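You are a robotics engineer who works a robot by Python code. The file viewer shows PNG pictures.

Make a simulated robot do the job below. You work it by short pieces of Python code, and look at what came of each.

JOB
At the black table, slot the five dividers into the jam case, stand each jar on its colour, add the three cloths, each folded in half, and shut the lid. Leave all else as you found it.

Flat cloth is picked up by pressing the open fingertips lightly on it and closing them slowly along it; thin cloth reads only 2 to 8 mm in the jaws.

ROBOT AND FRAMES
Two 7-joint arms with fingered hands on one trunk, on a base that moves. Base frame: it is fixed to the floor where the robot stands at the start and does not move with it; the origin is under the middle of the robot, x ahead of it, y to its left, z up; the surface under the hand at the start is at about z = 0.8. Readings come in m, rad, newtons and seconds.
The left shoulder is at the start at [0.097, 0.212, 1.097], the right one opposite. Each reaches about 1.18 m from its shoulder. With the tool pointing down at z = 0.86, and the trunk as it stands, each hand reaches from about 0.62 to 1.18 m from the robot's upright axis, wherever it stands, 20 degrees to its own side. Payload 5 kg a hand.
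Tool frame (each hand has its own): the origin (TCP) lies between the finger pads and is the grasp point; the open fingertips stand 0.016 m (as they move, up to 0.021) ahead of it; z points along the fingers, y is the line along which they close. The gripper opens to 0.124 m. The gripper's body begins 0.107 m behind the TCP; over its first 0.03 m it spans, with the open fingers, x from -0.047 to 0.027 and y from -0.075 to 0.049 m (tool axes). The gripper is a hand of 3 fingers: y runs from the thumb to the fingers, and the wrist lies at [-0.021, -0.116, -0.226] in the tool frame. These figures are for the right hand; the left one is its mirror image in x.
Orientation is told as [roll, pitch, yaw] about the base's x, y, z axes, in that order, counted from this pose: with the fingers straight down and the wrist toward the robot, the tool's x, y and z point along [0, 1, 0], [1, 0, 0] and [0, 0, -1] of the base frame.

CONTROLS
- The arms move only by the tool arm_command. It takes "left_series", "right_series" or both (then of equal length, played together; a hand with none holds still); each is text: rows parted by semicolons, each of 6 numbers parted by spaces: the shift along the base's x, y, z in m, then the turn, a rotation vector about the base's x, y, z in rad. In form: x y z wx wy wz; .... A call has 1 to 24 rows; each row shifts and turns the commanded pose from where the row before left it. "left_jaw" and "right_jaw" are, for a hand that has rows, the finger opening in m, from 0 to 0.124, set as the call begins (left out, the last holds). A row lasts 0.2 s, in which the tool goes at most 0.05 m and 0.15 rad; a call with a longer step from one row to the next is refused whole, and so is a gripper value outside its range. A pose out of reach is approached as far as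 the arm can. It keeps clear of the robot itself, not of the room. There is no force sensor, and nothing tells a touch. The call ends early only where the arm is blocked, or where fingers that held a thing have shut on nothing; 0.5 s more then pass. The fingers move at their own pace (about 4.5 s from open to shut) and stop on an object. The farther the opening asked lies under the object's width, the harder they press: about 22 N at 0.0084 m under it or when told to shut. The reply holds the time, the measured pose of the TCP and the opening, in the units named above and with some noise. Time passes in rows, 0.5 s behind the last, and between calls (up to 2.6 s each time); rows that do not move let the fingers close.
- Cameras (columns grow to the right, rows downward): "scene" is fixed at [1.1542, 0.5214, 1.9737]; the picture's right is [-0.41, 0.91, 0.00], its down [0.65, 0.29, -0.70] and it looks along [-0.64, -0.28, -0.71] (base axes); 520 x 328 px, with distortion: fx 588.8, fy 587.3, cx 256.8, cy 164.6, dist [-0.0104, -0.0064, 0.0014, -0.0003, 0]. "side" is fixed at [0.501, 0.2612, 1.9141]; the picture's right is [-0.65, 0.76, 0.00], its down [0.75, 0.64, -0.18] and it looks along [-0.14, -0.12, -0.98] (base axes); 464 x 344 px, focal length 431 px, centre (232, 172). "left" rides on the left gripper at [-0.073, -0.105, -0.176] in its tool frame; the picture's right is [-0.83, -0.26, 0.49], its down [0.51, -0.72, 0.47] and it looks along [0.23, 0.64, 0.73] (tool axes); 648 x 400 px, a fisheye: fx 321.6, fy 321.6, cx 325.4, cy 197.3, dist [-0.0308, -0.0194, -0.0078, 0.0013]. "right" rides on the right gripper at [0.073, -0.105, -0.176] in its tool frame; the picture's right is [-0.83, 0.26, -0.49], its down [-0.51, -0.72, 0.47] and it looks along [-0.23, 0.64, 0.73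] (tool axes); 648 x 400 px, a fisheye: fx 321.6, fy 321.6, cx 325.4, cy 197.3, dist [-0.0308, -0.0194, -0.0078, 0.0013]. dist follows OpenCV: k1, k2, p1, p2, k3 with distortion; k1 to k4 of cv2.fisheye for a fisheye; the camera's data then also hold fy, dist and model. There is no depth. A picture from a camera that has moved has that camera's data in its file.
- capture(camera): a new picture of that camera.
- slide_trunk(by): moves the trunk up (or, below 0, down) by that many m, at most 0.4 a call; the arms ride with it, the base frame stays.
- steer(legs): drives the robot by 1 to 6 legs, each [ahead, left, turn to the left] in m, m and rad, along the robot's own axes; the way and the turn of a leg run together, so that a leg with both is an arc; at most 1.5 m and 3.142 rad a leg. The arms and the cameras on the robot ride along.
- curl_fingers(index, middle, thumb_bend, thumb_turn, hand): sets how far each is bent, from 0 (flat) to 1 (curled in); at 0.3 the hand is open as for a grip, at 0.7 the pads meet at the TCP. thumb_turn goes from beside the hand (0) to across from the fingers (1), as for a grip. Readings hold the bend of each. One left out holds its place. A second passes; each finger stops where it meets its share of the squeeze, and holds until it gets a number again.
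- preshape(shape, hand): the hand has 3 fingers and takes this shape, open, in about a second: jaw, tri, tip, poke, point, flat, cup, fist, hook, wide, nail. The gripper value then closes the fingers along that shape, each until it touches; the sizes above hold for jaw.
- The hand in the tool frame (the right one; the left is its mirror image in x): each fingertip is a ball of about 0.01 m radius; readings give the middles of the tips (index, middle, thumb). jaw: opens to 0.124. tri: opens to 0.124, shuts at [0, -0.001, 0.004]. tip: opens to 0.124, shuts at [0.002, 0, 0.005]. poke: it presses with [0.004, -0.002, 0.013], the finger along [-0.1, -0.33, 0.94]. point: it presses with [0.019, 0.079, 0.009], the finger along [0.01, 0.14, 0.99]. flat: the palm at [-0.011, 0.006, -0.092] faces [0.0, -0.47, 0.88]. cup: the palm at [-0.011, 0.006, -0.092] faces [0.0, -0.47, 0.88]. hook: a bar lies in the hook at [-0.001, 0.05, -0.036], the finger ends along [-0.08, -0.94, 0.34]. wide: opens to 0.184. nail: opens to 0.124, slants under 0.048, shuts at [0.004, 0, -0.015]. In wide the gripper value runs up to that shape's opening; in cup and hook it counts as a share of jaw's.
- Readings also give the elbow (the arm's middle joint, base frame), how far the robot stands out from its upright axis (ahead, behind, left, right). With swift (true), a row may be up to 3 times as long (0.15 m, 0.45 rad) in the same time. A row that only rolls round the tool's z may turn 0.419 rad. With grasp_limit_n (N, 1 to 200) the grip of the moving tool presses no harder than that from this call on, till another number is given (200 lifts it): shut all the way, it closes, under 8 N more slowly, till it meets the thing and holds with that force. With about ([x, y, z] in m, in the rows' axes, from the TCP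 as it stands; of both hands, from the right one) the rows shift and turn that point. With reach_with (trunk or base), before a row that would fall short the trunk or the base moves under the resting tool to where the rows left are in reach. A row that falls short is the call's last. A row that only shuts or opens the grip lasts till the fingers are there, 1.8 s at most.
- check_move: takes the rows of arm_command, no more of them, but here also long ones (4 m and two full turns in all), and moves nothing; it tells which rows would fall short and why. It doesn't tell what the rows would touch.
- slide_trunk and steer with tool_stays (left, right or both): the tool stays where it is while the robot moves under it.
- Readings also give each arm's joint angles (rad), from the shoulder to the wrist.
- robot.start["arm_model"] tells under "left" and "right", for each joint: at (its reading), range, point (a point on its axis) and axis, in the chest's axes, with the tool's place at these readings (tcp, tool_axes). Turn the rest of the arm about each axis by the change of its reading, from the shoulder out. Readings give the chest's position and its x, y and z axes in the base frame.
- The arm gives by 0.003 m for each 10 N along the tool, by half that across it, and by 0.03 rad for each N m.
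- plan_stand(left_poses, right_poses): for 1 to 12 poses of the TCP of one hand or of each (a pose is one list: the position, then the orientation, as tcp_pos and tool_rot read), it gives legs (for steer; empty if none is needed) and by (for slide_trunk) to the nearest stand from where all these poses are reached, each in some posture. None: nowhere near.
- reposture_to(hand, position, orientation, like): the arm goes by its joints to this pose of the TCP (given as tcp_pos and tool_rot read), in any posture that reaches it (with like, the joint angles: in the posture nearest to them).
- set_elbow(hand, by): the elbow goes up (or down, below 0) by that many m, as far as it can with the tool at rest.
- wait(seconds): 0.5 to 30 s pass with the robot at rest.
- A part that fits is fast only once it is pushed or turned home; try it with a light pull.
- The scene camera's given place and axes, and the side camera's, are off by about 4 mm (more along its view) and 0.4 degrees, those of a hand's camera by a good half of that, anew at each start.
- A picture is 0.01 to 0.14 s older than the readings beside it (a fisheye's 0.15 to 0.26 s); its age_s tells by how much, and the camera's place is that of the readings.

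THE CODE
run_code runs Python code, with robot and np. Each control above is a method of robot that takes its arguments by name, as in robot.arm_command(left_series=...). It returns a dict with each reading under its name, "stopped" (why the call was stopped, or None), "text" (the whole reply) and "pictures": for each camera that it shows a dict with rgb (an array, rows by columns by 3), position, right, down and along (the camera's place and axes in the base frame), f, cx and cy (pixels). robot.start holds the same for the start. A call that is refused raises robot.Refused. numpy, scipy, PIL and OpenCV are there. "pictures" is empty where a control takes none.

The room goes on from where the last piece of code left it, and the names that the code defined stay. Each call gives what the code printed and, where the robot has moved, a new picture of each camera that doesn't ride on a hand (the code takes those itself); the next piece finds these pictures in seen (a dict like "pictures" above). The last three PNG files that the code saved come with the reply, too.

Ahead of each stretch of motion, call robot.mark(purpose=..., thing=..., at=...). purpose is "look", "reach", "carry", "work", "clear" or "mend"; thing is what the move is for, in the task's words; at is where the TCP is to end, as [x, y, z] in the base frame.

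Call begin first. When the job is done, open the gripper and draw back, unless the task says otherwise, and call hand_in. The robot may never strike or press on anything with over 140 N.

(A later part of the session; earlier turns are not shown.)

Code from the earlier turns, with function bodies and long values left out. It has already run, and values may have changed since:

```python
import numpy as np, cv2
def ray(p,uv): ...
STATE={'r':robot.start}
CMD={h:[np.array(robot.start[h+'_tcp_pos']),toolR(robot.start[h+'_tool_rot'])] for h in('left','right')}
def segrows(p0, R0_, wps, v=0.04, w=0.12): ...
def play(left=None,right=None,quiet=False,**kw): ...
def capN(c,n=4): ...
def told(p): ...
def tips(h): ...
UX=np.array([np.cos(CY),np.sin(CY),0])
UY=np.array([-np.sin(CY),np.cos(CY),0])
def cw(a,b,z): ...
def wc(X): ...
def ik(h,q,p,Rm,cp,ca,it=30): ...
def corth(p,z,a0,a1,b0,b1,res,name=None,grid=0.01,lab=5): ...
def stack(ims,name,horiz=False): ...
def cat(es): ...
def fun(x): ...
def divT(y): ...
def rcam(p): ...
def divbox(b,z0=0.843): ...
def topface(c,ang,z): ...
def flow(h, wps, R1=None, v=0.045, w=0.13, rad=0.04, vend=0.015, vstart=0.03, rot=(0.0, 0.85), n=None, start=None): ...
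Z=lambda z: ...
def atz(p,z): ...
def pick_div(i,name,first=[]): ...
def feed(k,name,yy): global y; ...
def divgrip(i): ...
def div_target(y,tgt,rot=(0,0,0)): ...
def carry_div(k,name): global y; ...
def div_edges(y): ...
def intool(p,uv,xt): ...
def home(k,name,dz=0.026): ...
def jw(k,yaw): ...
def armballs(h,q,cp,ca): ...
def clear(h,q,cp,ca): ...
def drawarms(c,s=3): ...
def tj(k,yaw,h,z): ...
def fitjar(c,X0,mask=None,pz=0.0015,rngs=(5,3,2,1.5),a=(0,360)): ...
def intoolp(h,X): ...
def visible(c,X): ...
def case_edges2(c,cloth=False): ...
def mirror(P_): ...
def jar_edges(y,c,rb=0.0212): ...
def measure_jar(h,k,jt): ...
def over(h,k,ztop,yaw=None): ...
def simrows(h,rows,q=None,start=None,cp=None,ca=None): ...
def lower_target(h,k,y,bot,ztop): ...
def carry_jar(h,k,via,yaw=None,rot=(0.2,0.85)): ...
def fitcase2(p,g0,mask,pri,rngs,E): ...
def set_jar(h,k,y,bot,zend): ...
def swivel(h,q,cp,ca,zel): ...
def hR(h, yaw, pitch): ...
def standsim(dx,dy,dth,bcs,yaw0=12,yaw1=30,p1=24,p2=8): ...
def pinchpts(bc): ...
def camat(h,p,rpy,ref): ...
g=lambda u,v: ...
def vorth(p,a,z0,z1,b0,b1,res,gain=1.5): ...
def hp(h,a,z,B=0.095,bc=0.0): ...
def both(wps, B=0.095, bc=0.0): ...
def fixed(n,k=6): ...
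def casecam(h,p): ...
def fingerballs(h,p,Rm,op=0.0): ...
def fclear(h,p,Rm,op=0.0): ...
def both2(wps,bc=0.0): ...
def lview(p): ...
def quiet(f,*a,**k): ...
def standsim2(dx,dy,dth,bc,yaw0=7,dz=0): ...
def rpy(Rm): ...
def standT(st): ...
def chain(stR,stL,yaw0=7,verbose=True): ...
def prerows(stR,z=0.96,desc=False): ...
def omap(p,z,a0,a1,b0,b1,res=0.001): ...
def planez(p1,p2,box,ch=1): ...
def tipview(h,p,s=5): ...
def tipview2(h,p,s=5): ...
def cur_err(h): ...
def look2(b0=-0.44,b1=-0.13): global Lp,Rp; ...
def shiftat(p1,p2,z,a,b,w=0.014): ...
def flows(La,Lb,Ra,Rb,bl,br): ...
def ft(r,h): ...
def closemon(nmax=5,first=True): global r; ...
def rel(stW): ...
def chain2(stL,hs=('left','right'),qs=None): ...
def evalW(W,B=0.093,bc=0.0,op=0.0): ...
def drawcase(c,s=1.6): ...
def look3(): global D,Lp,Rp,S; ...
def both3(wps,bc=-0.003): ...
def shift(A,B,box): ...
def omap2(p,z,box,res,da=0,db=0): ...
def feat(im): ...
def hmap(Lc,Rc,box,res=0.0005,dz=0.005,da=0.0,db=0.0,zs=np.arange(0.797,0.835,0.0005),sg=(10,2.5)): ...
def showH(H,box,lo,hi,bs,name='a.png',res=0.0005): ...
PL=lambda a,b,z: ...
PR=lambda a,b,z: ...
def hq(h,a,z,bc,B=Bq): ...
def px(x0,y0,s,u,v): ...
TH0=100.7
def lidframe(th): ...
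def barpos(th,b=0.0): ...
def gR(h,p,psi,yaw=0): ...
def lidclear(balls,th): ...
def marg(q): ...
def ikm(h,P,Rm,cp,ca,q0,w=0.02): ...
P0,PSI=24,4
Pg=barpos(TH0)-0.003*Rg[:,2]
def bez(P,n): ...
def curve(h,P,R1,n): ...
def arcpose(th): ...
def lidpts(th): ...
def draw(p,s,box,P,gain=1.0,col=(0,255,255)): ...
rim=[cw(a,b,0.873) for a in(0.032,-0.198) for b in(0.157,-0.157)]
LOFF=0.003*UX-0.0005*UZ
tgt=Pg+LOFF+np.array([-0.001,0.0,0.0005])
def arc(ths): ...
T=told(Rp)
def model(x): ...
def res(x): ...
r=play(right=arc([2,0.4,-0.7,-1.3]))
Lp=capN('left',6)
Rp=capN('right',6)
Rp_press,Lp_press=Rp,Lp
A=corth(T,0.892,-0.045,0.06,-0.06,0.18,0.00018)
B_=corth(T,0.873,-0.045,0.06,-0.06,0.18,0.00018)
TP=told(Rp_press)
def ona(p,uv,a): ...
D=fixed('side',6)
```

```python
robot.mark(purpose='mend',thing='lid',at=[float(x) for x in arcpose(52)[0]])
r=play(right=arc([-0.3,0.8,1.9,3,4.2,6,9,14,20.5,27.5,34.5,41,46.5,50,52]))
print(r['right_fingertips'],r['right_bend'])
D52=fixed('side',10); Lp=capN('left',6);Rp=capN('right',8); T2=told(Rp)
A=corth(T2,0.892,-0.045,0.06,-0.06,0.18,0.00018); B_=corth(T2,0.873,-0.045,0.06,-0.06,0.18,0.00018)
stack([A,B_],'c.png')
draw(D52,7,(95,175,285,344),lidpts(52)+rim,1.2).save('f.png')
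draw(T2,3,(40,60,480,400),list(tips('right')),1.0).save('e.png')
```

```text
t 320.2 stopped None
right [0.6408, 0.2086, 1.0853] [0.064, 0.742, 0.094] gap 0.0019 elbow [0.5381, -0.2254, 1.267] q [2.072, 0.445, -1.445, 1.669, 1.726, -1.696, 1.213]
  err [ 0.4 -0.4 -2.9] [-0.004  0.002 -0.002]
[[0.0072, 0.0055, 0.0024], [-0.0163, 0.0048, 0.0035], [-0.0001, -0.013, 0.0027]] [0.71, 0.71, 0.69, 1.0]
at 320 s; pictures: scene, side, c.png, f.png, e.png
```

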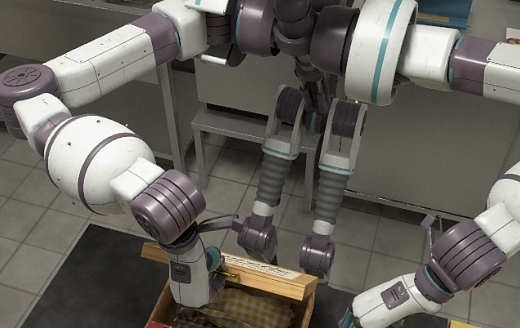

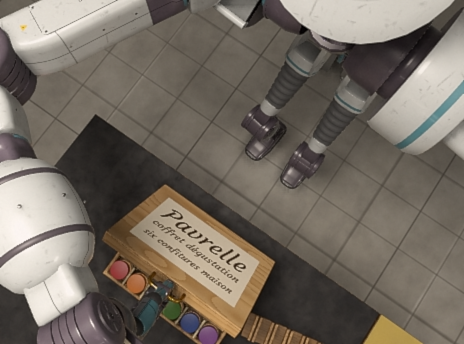

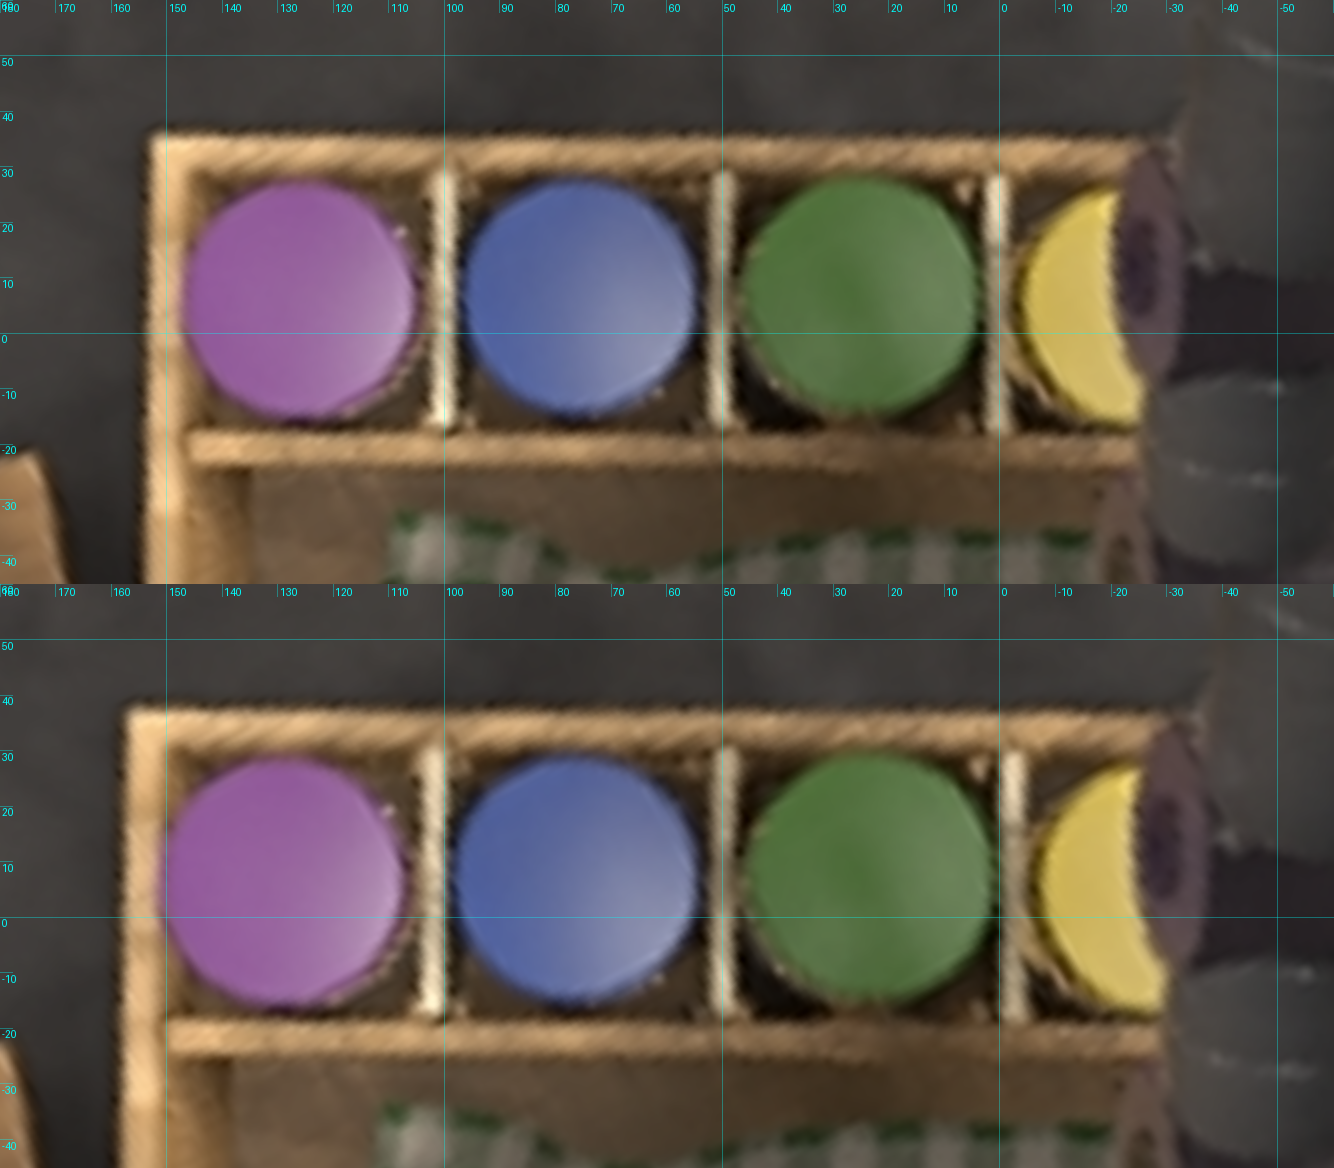

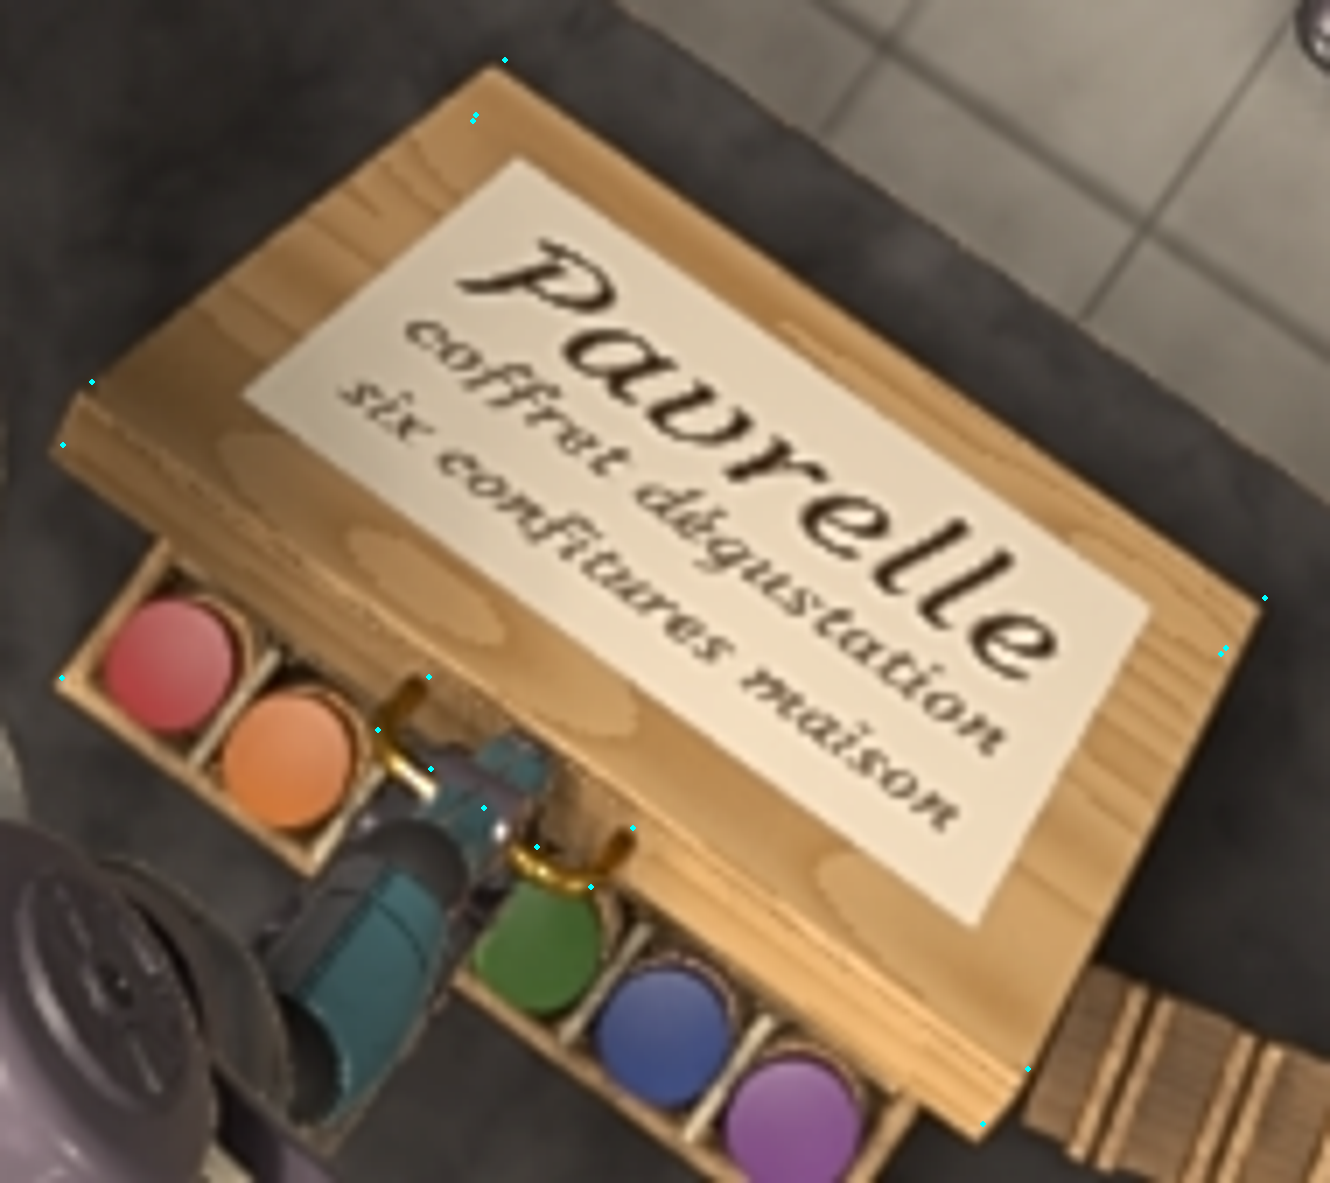

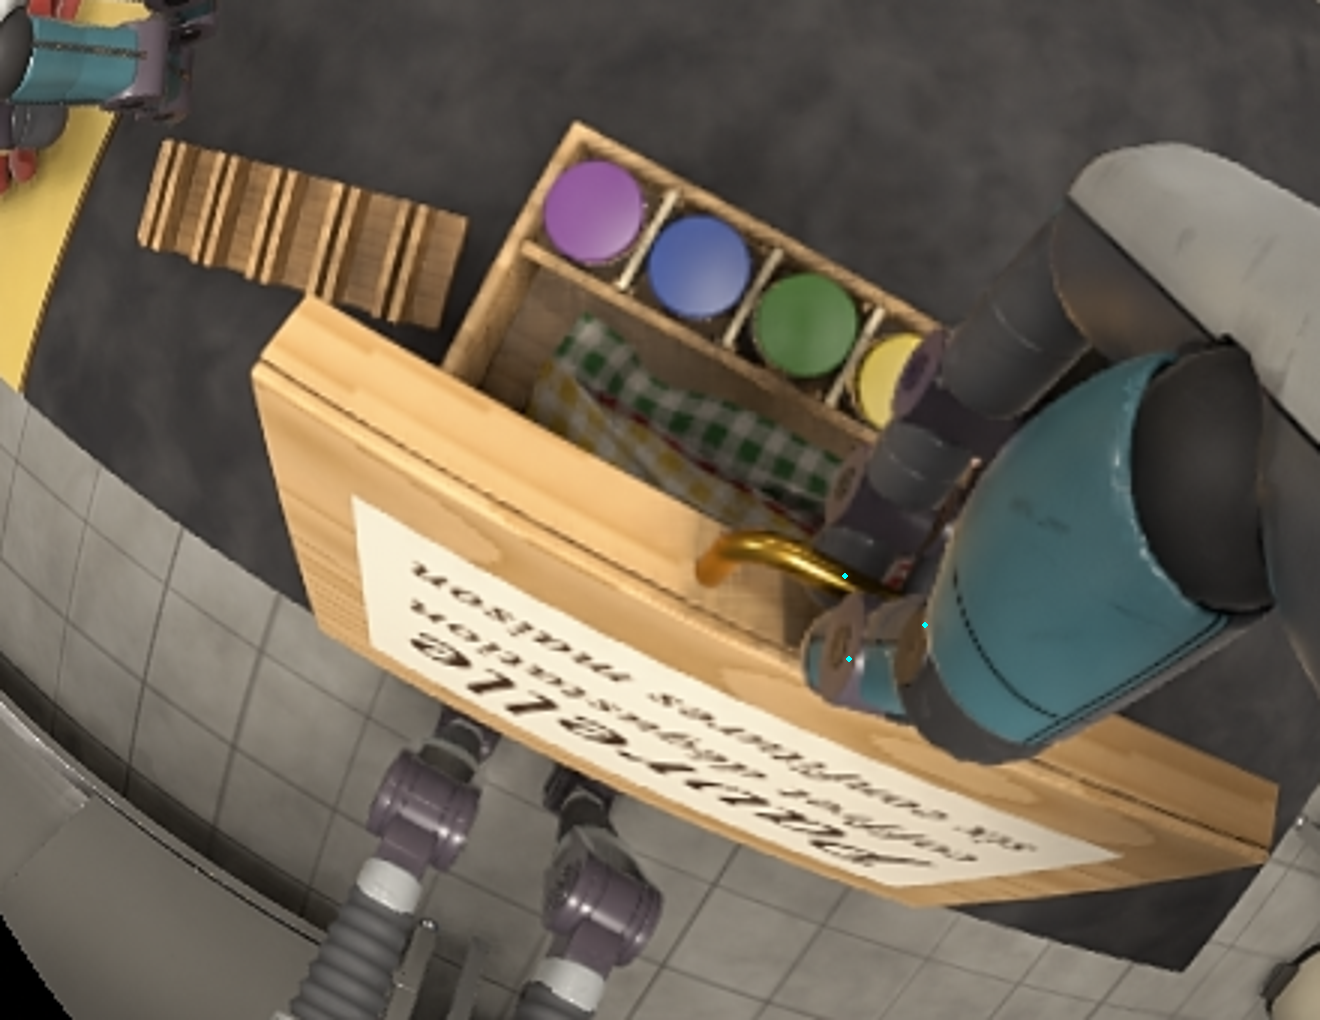

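```python
A=corth(D52,0.892,-0.04,0.05,-0.17,0.17,0.00025); B_=corth(D52,0.873,-0.04,0.05,-0.17,0.17,0.00025)
stack([A,B_],'c.png'); print(wc(D52['position']))
draw(told(Lp),5,(330,0,600,240),[],1.2).save('f.png')
```

```text
[-0.18109869  0.0614464   1.91169751]
at 320 s; pictures: c.png, f.png
```

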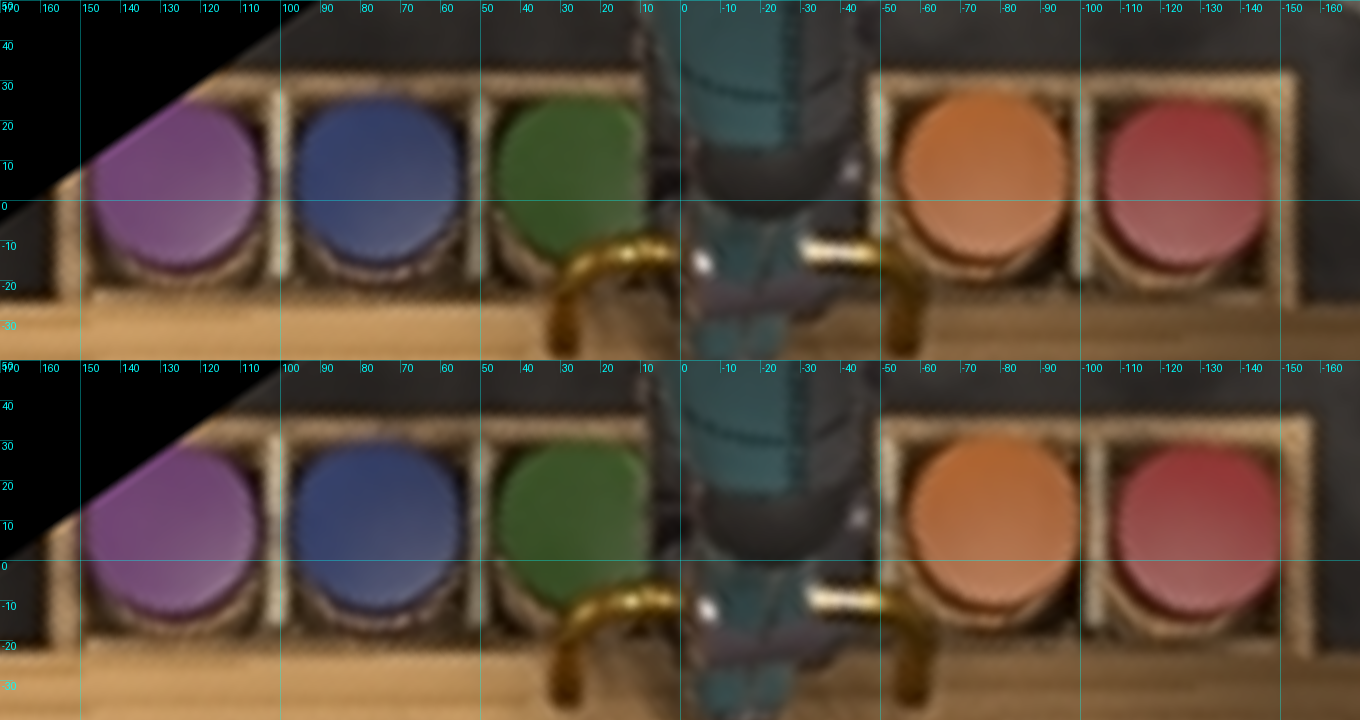

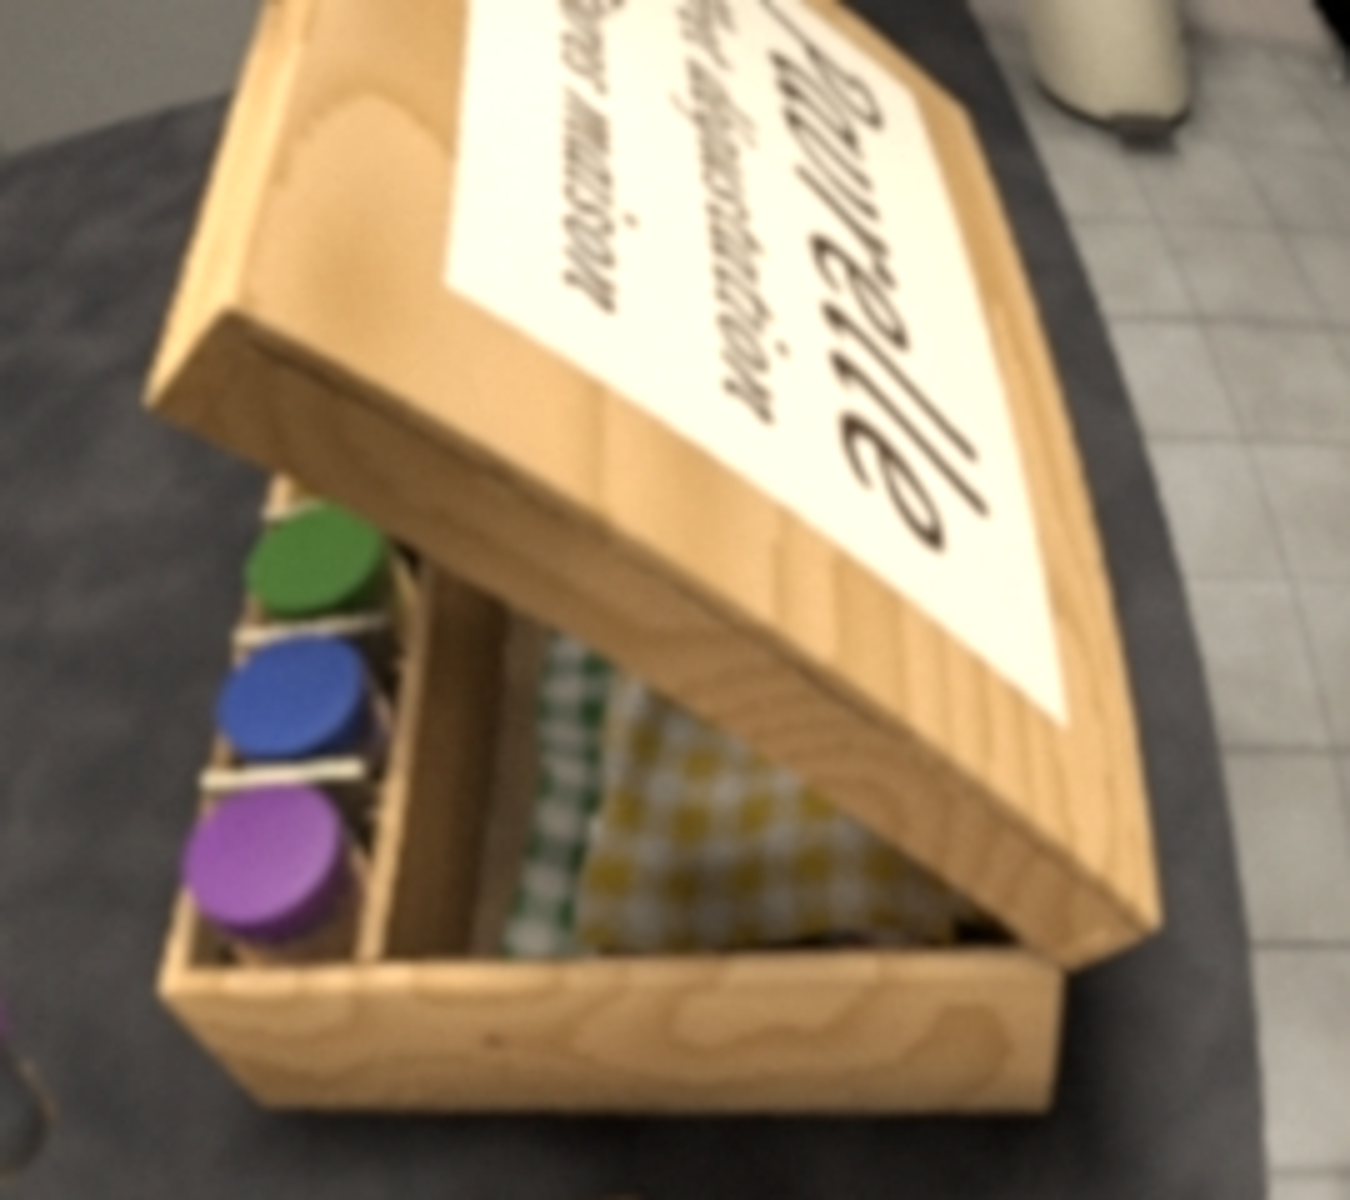

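```python
r=STATE['r']; cp,ca=np.array(r['chest position']),r['chest axes']
# tilt of the case from the left camera: rim corners on its left face
TL=told(Lp)
def onb(p,uv,b):
    o=np.array(p['position']); v=ray(p,uv); v=v[1] if isinstance(v,tuple) else v
    return wc(o+(b-wc(o)[1])/(v@UY)*v)
now=[onb(TL,px(330,0,5,*uv),0.153) for uv in((160,992),(1066,968),(265,1106),(1050,1111))]
was=[onb(TL,px(350,0,4,*uv),0.153) for uv in((60,789),(780,795),(134,884),(761,895))]
print(np.round(now,4),np.round(was,4))
for th,p_ in((100.7,24),(95,24)):
    Rr=gR('right',p_,PSI); Pr=barpos(th)+LOFF
    qr,_=ik('right',np.array([2.211,0.574,-1.361,2.363,1.655,-1.656,1.756]),Pr,Rr,cp,ca); BR_,_=armballs('right',qr,cp,ca)
    BR_=BR_+[(c,rr,'fing') for c,rr in fingerballs('right',Pr,Rr,0.012)]
    for b in(-0.125,-0.075,0.025,0.125):
        for yw,pt in((0,10),(15,10),(15,20),(25,15)):
            q,e,pts=ikm('left',cw(0.001,b,0.889),hR('left',yw,pt),cp,ca,np.array(r['left_joint angles']))
            BL_,_=armballs('left',q,cp,ca)
            m=min((np.linalg.norm(c1-c2)-r1-r2,t1,t2) for c1,r1,t1 in BR_ for c2,r2,t2 in BL_)
            print(th,b,yw,pt,'e%.3f'%e,'marg %.2f j%d'%(marg(q).min(),marg(q).argmin()+1),'elb',np.round(pts[3],2),'arms %.3f %s %s'%m,'lid %.3f'%lidclear([(c,rr) for c,rr,_ in BL_],th))
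    break
```

```text
[[ 0.037   0.153   0.8699]
 [-0.1964  0.153   0.8796]
 [ 0.0345  0.153   0.7972]
 [-0.1989  0.153   0.8032]] [[ 0.0311  0.153   0.873 ]
 [-0.1998  0.153   0.8676]
 [ 0.0334  0.153   0.798 ]
 [-0.1997  0.153   0.7982]]
100.7 -0.125 0 10 e0.076 marg 0.00 j2 elb [0.49 0.6  1.22] arms 0.042 fing wr lid 0.093
100.7 -0.125 15 10 e0.052 marg 0.00 j2 elb [0.49 0.6  1.22] arms 0.053 fing wr lid 0.099
100.7 -0.125 15 20 e0.059 marg 0.00 j1 elb [0.49 0.6  1.22] arms 0.083 fing wr lid 0.118
100.7 -0.125 25 15 e0.042 marg 0.00 j2 elb [0.49 0.6  1.22] arms 0.079 fing wr lid 0.114
100.7 -0.075 0 10 e0.030 marg 0.00 j1 elb [0.49 0.6  1.22] arms 0.048 fing wr lid 0.096
100.7 -0.075 15 10 e0.006 marg 0.00 j2 elb [0.49 0.6  1.22] arms 0.060 fing wr lid 0.102
100.7 -0.075 15 20 e0.014 marg 0.00 j1 elb [0.49 0.6  1.22] arms 0.095 fing wr lid 0.125
100.7 -0.075 25 15 e0.002 marg 0.00 j2 elb [0.49 0.6  1.24] arms 0.089 fing wr lid 0.124
100.7 0.025 0 10 e0.000 marg 0.10 j2 elb [0.46 0.64 1.28] arms 0.058 fing wr lid 0.101
100.7 0.025 15 10 e0.000 marg 0.14 j2 elb [0.45 0.66 1.29] arms 0.078 fing wr lid 0.109
100.7 0.025 15 20 e0.000 marg 0.12 j2 elb [0.46 0.65 1.29] arms 0.112 fing wr lid 0.138
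100.7 0.025 25 15 e0.000 marg 0.15 j2 elb [0.45 0.66 1.3 ] arms 0.104 fing cam lid 0.132
100.7 0.125 0 10 e0.000 marg 0.26 j2 elb [0.41 0.7  1.32] arms 0.116 fing wr lid 0.103
100.7 0.125 15 10 e0.000 marg 0.30 j2 elb [0.39 0.72 1.32] arms 0.116 fing cam lid 0.113
100.7 0.125 15 20 e0.000 marg 0.27 j2 elb [0.4  0.71 1.32] arms 0.143 fing cam lid 0.156
100.7 0.125 25 15 e0.000 marg 0.30 j2 elb [0.39 0.72 1.32] arms 0.135 fing cam lid 0.146
at 320 s; pictures: none, as the robot has not moved
```

```python
_,er,_=lidframe(52)
r=play(right=[np.r_[-0.003*er,0,0,0],np.r_[-0.003*er,0,0,0],np.r_[-0.002*er,0,0,0]])
print(r['right_fingertips'])
Lp=capN('left',6); D=fixed('side',6)
draw(told(Lp),5,(330,0,600,240),[],1.2).save('f.png'); draw(D,7,(95,175,285,344),lidpts(52)+rim,1.2).save('e.png')
```

```text
t 321.2 stopped None
right [0.6354, 0.2081, 1.0787] [0.066, 0.743, 0.096] gap 0.0019 elbow [0.5369, -0.228, 1.262] q [2.063, 0.45, -1.447, 1.686, 1.723, -1.691, 1.222]
  err [-0.1 -0.5 -3.2] [-0.003  0.003 -0.001]
[[0.0072, 0.0055, 0.0024], [-0.0163, 0.0048, 0.0035], [-0.0001, -0.013, 0.0027]]
at 321 s; pictures: scene, side, f.png, e.png
```

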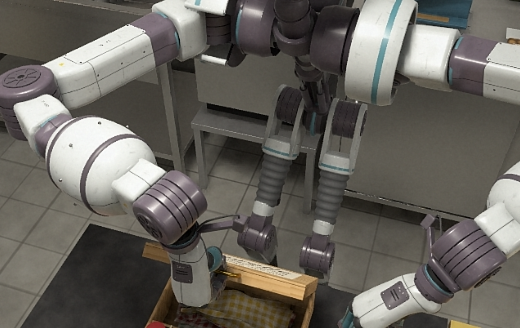

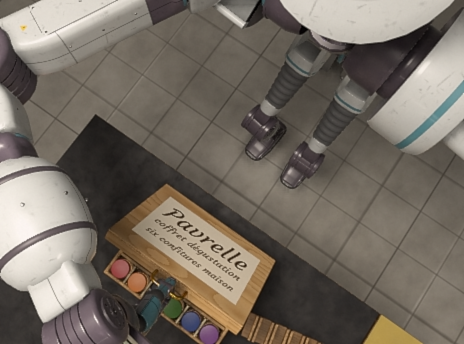

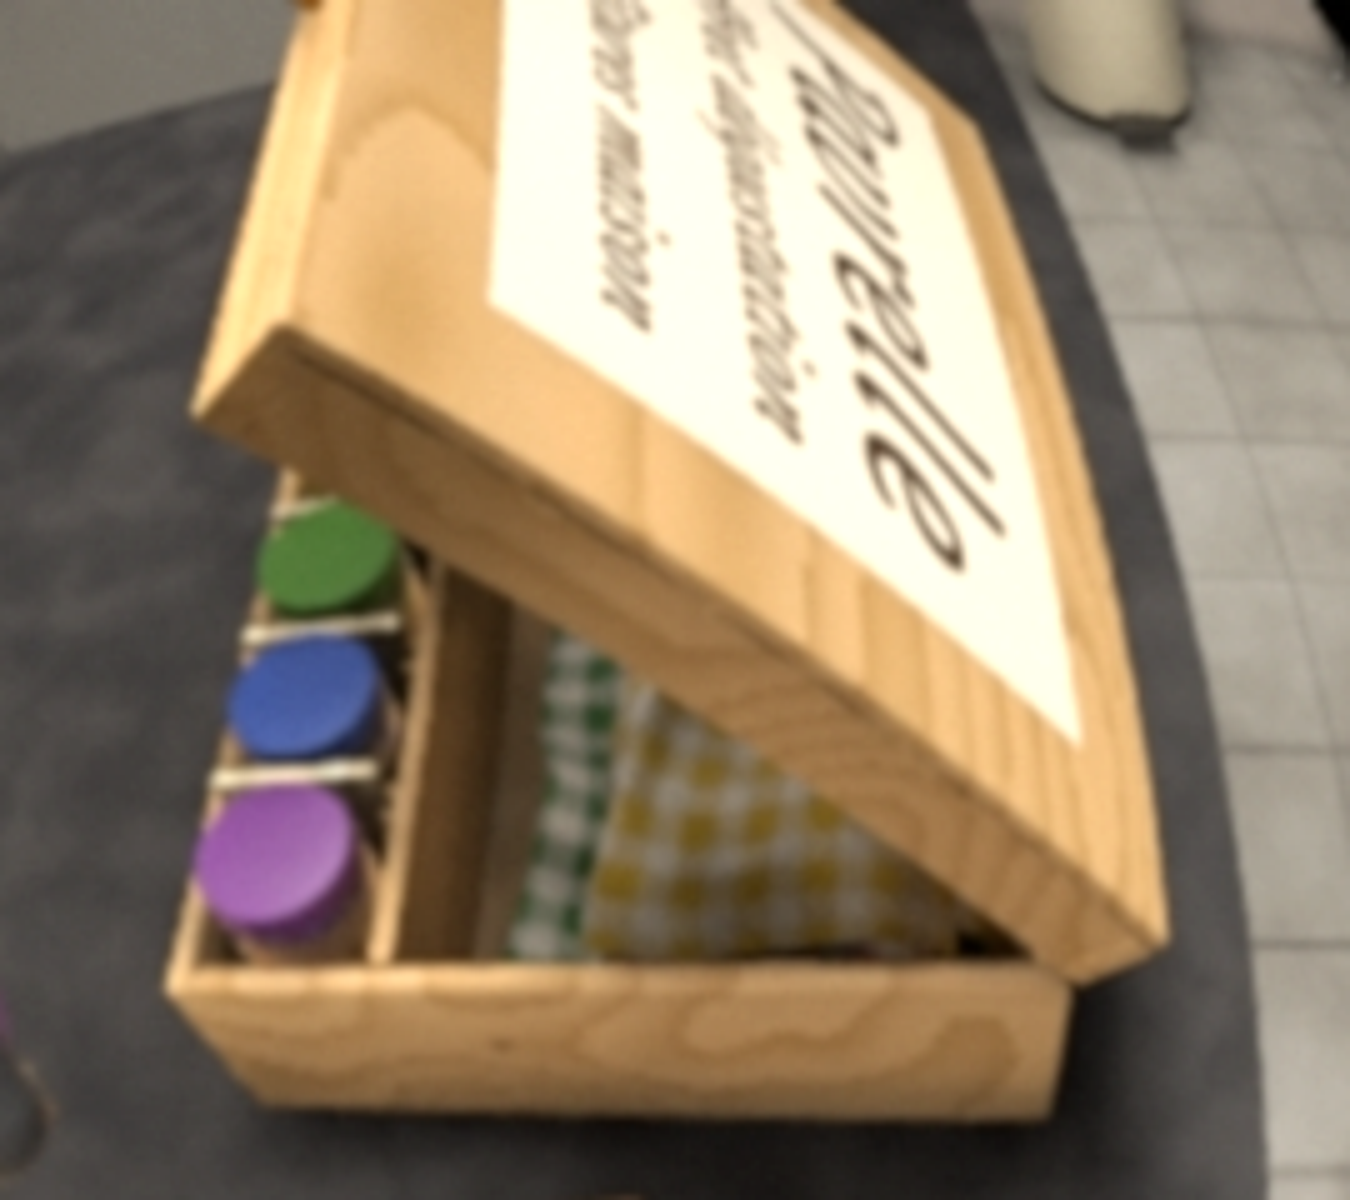

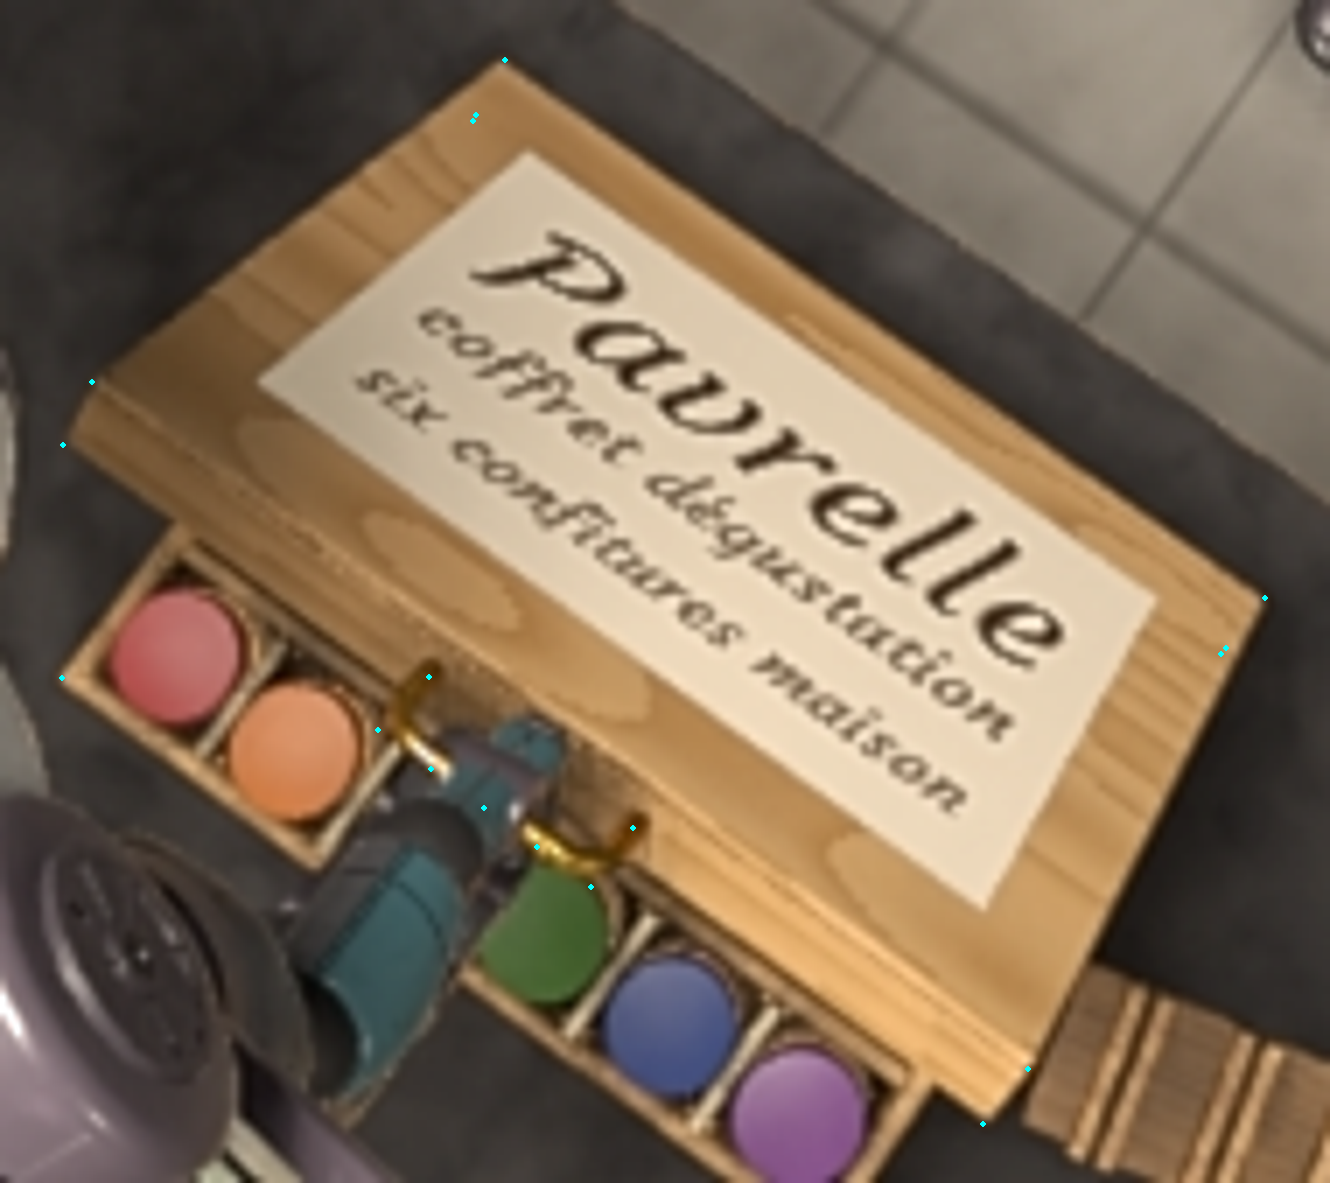

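```python
T3=told(capN('right',10))
def arc2(ths,drs):
    W=[]
    for th,dr in zip(ths,drs):
        P,Rm=arcpose(th); k=(TH0-th)/TH0
        W.append((P+(1-k)*(tgt-Pg)+k*np.array([0.0005,0,0.0])+dr*lidframe(th)[1],Rm,1))
    return segrows(*CMD['right'],W)
robot.mark(purpose='mend',thing='lid',at=[float(x) for x in tgt])
ths=[52.5,54,58,64,71,78,85,91,95.5,98.7,100.3]
drs=[-0.008,-0.007,-0.005,-0.003,-0.002,-0.001,0,0,0.0005,0.001,0.001]
r=play(right=arc2(ths,drs),right_jaw=0.012)
print(r['right_fingertips'])
S=fixed('scene',6); D=fixed('side',10); Lp=capN('left',8);Rp=capN('right',6)
A=corth(T3,0.892,-0.045,0.06,-0.06,0.18,0.00018); B_=corth(T3,0.873,-0.045,0.06,-0.06,0.18,0.00018)
stack([A,B_],'c.png')
stack([draw(told(Rp),6,(220,200,390,350),[x+0.003*UX for x in lidpts(TH0)]+list(tips('right')),1.3),draw(S,7,(200,145,345,215),lidpts(TH0)+list(tips('right')),1.2)],'a.png')
stack([corth(D,0.892,-0.04,0.05,-0.17,0.17,0.00025),corth(D,0.873,-0.04,0.05,-0.17,0.17,0.00025),corth(told(Lp),0.892,-0.04,0.05,-0.17,0.17,0.00025),corth(told(Lp),0.873,-0.04,0.05,-0.17,0.17,0.00025)],'b.png')
```

```text
t 323.9 stopped None
right [0.4336, 0.1866, 1.1307] [0.072, 0.424, 0.098] gap 0.0107 elbow [0.5051, -0.2839, 1.3251] q [2.218, 0.578, -1.365, 2.358, 1.662, -1.653, 1.752]
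  err [ 1.3 -1.7 -0.9] [ 0.002  0.003 -0.002]
[[0.0077, 0.015, 0.0058], [-0.0159, 0.0144, 0.0048], [0.0005, -0.0164, 0.0041]]
at 324 s; pictures: scene, side, c.png, a.png, b.png
```

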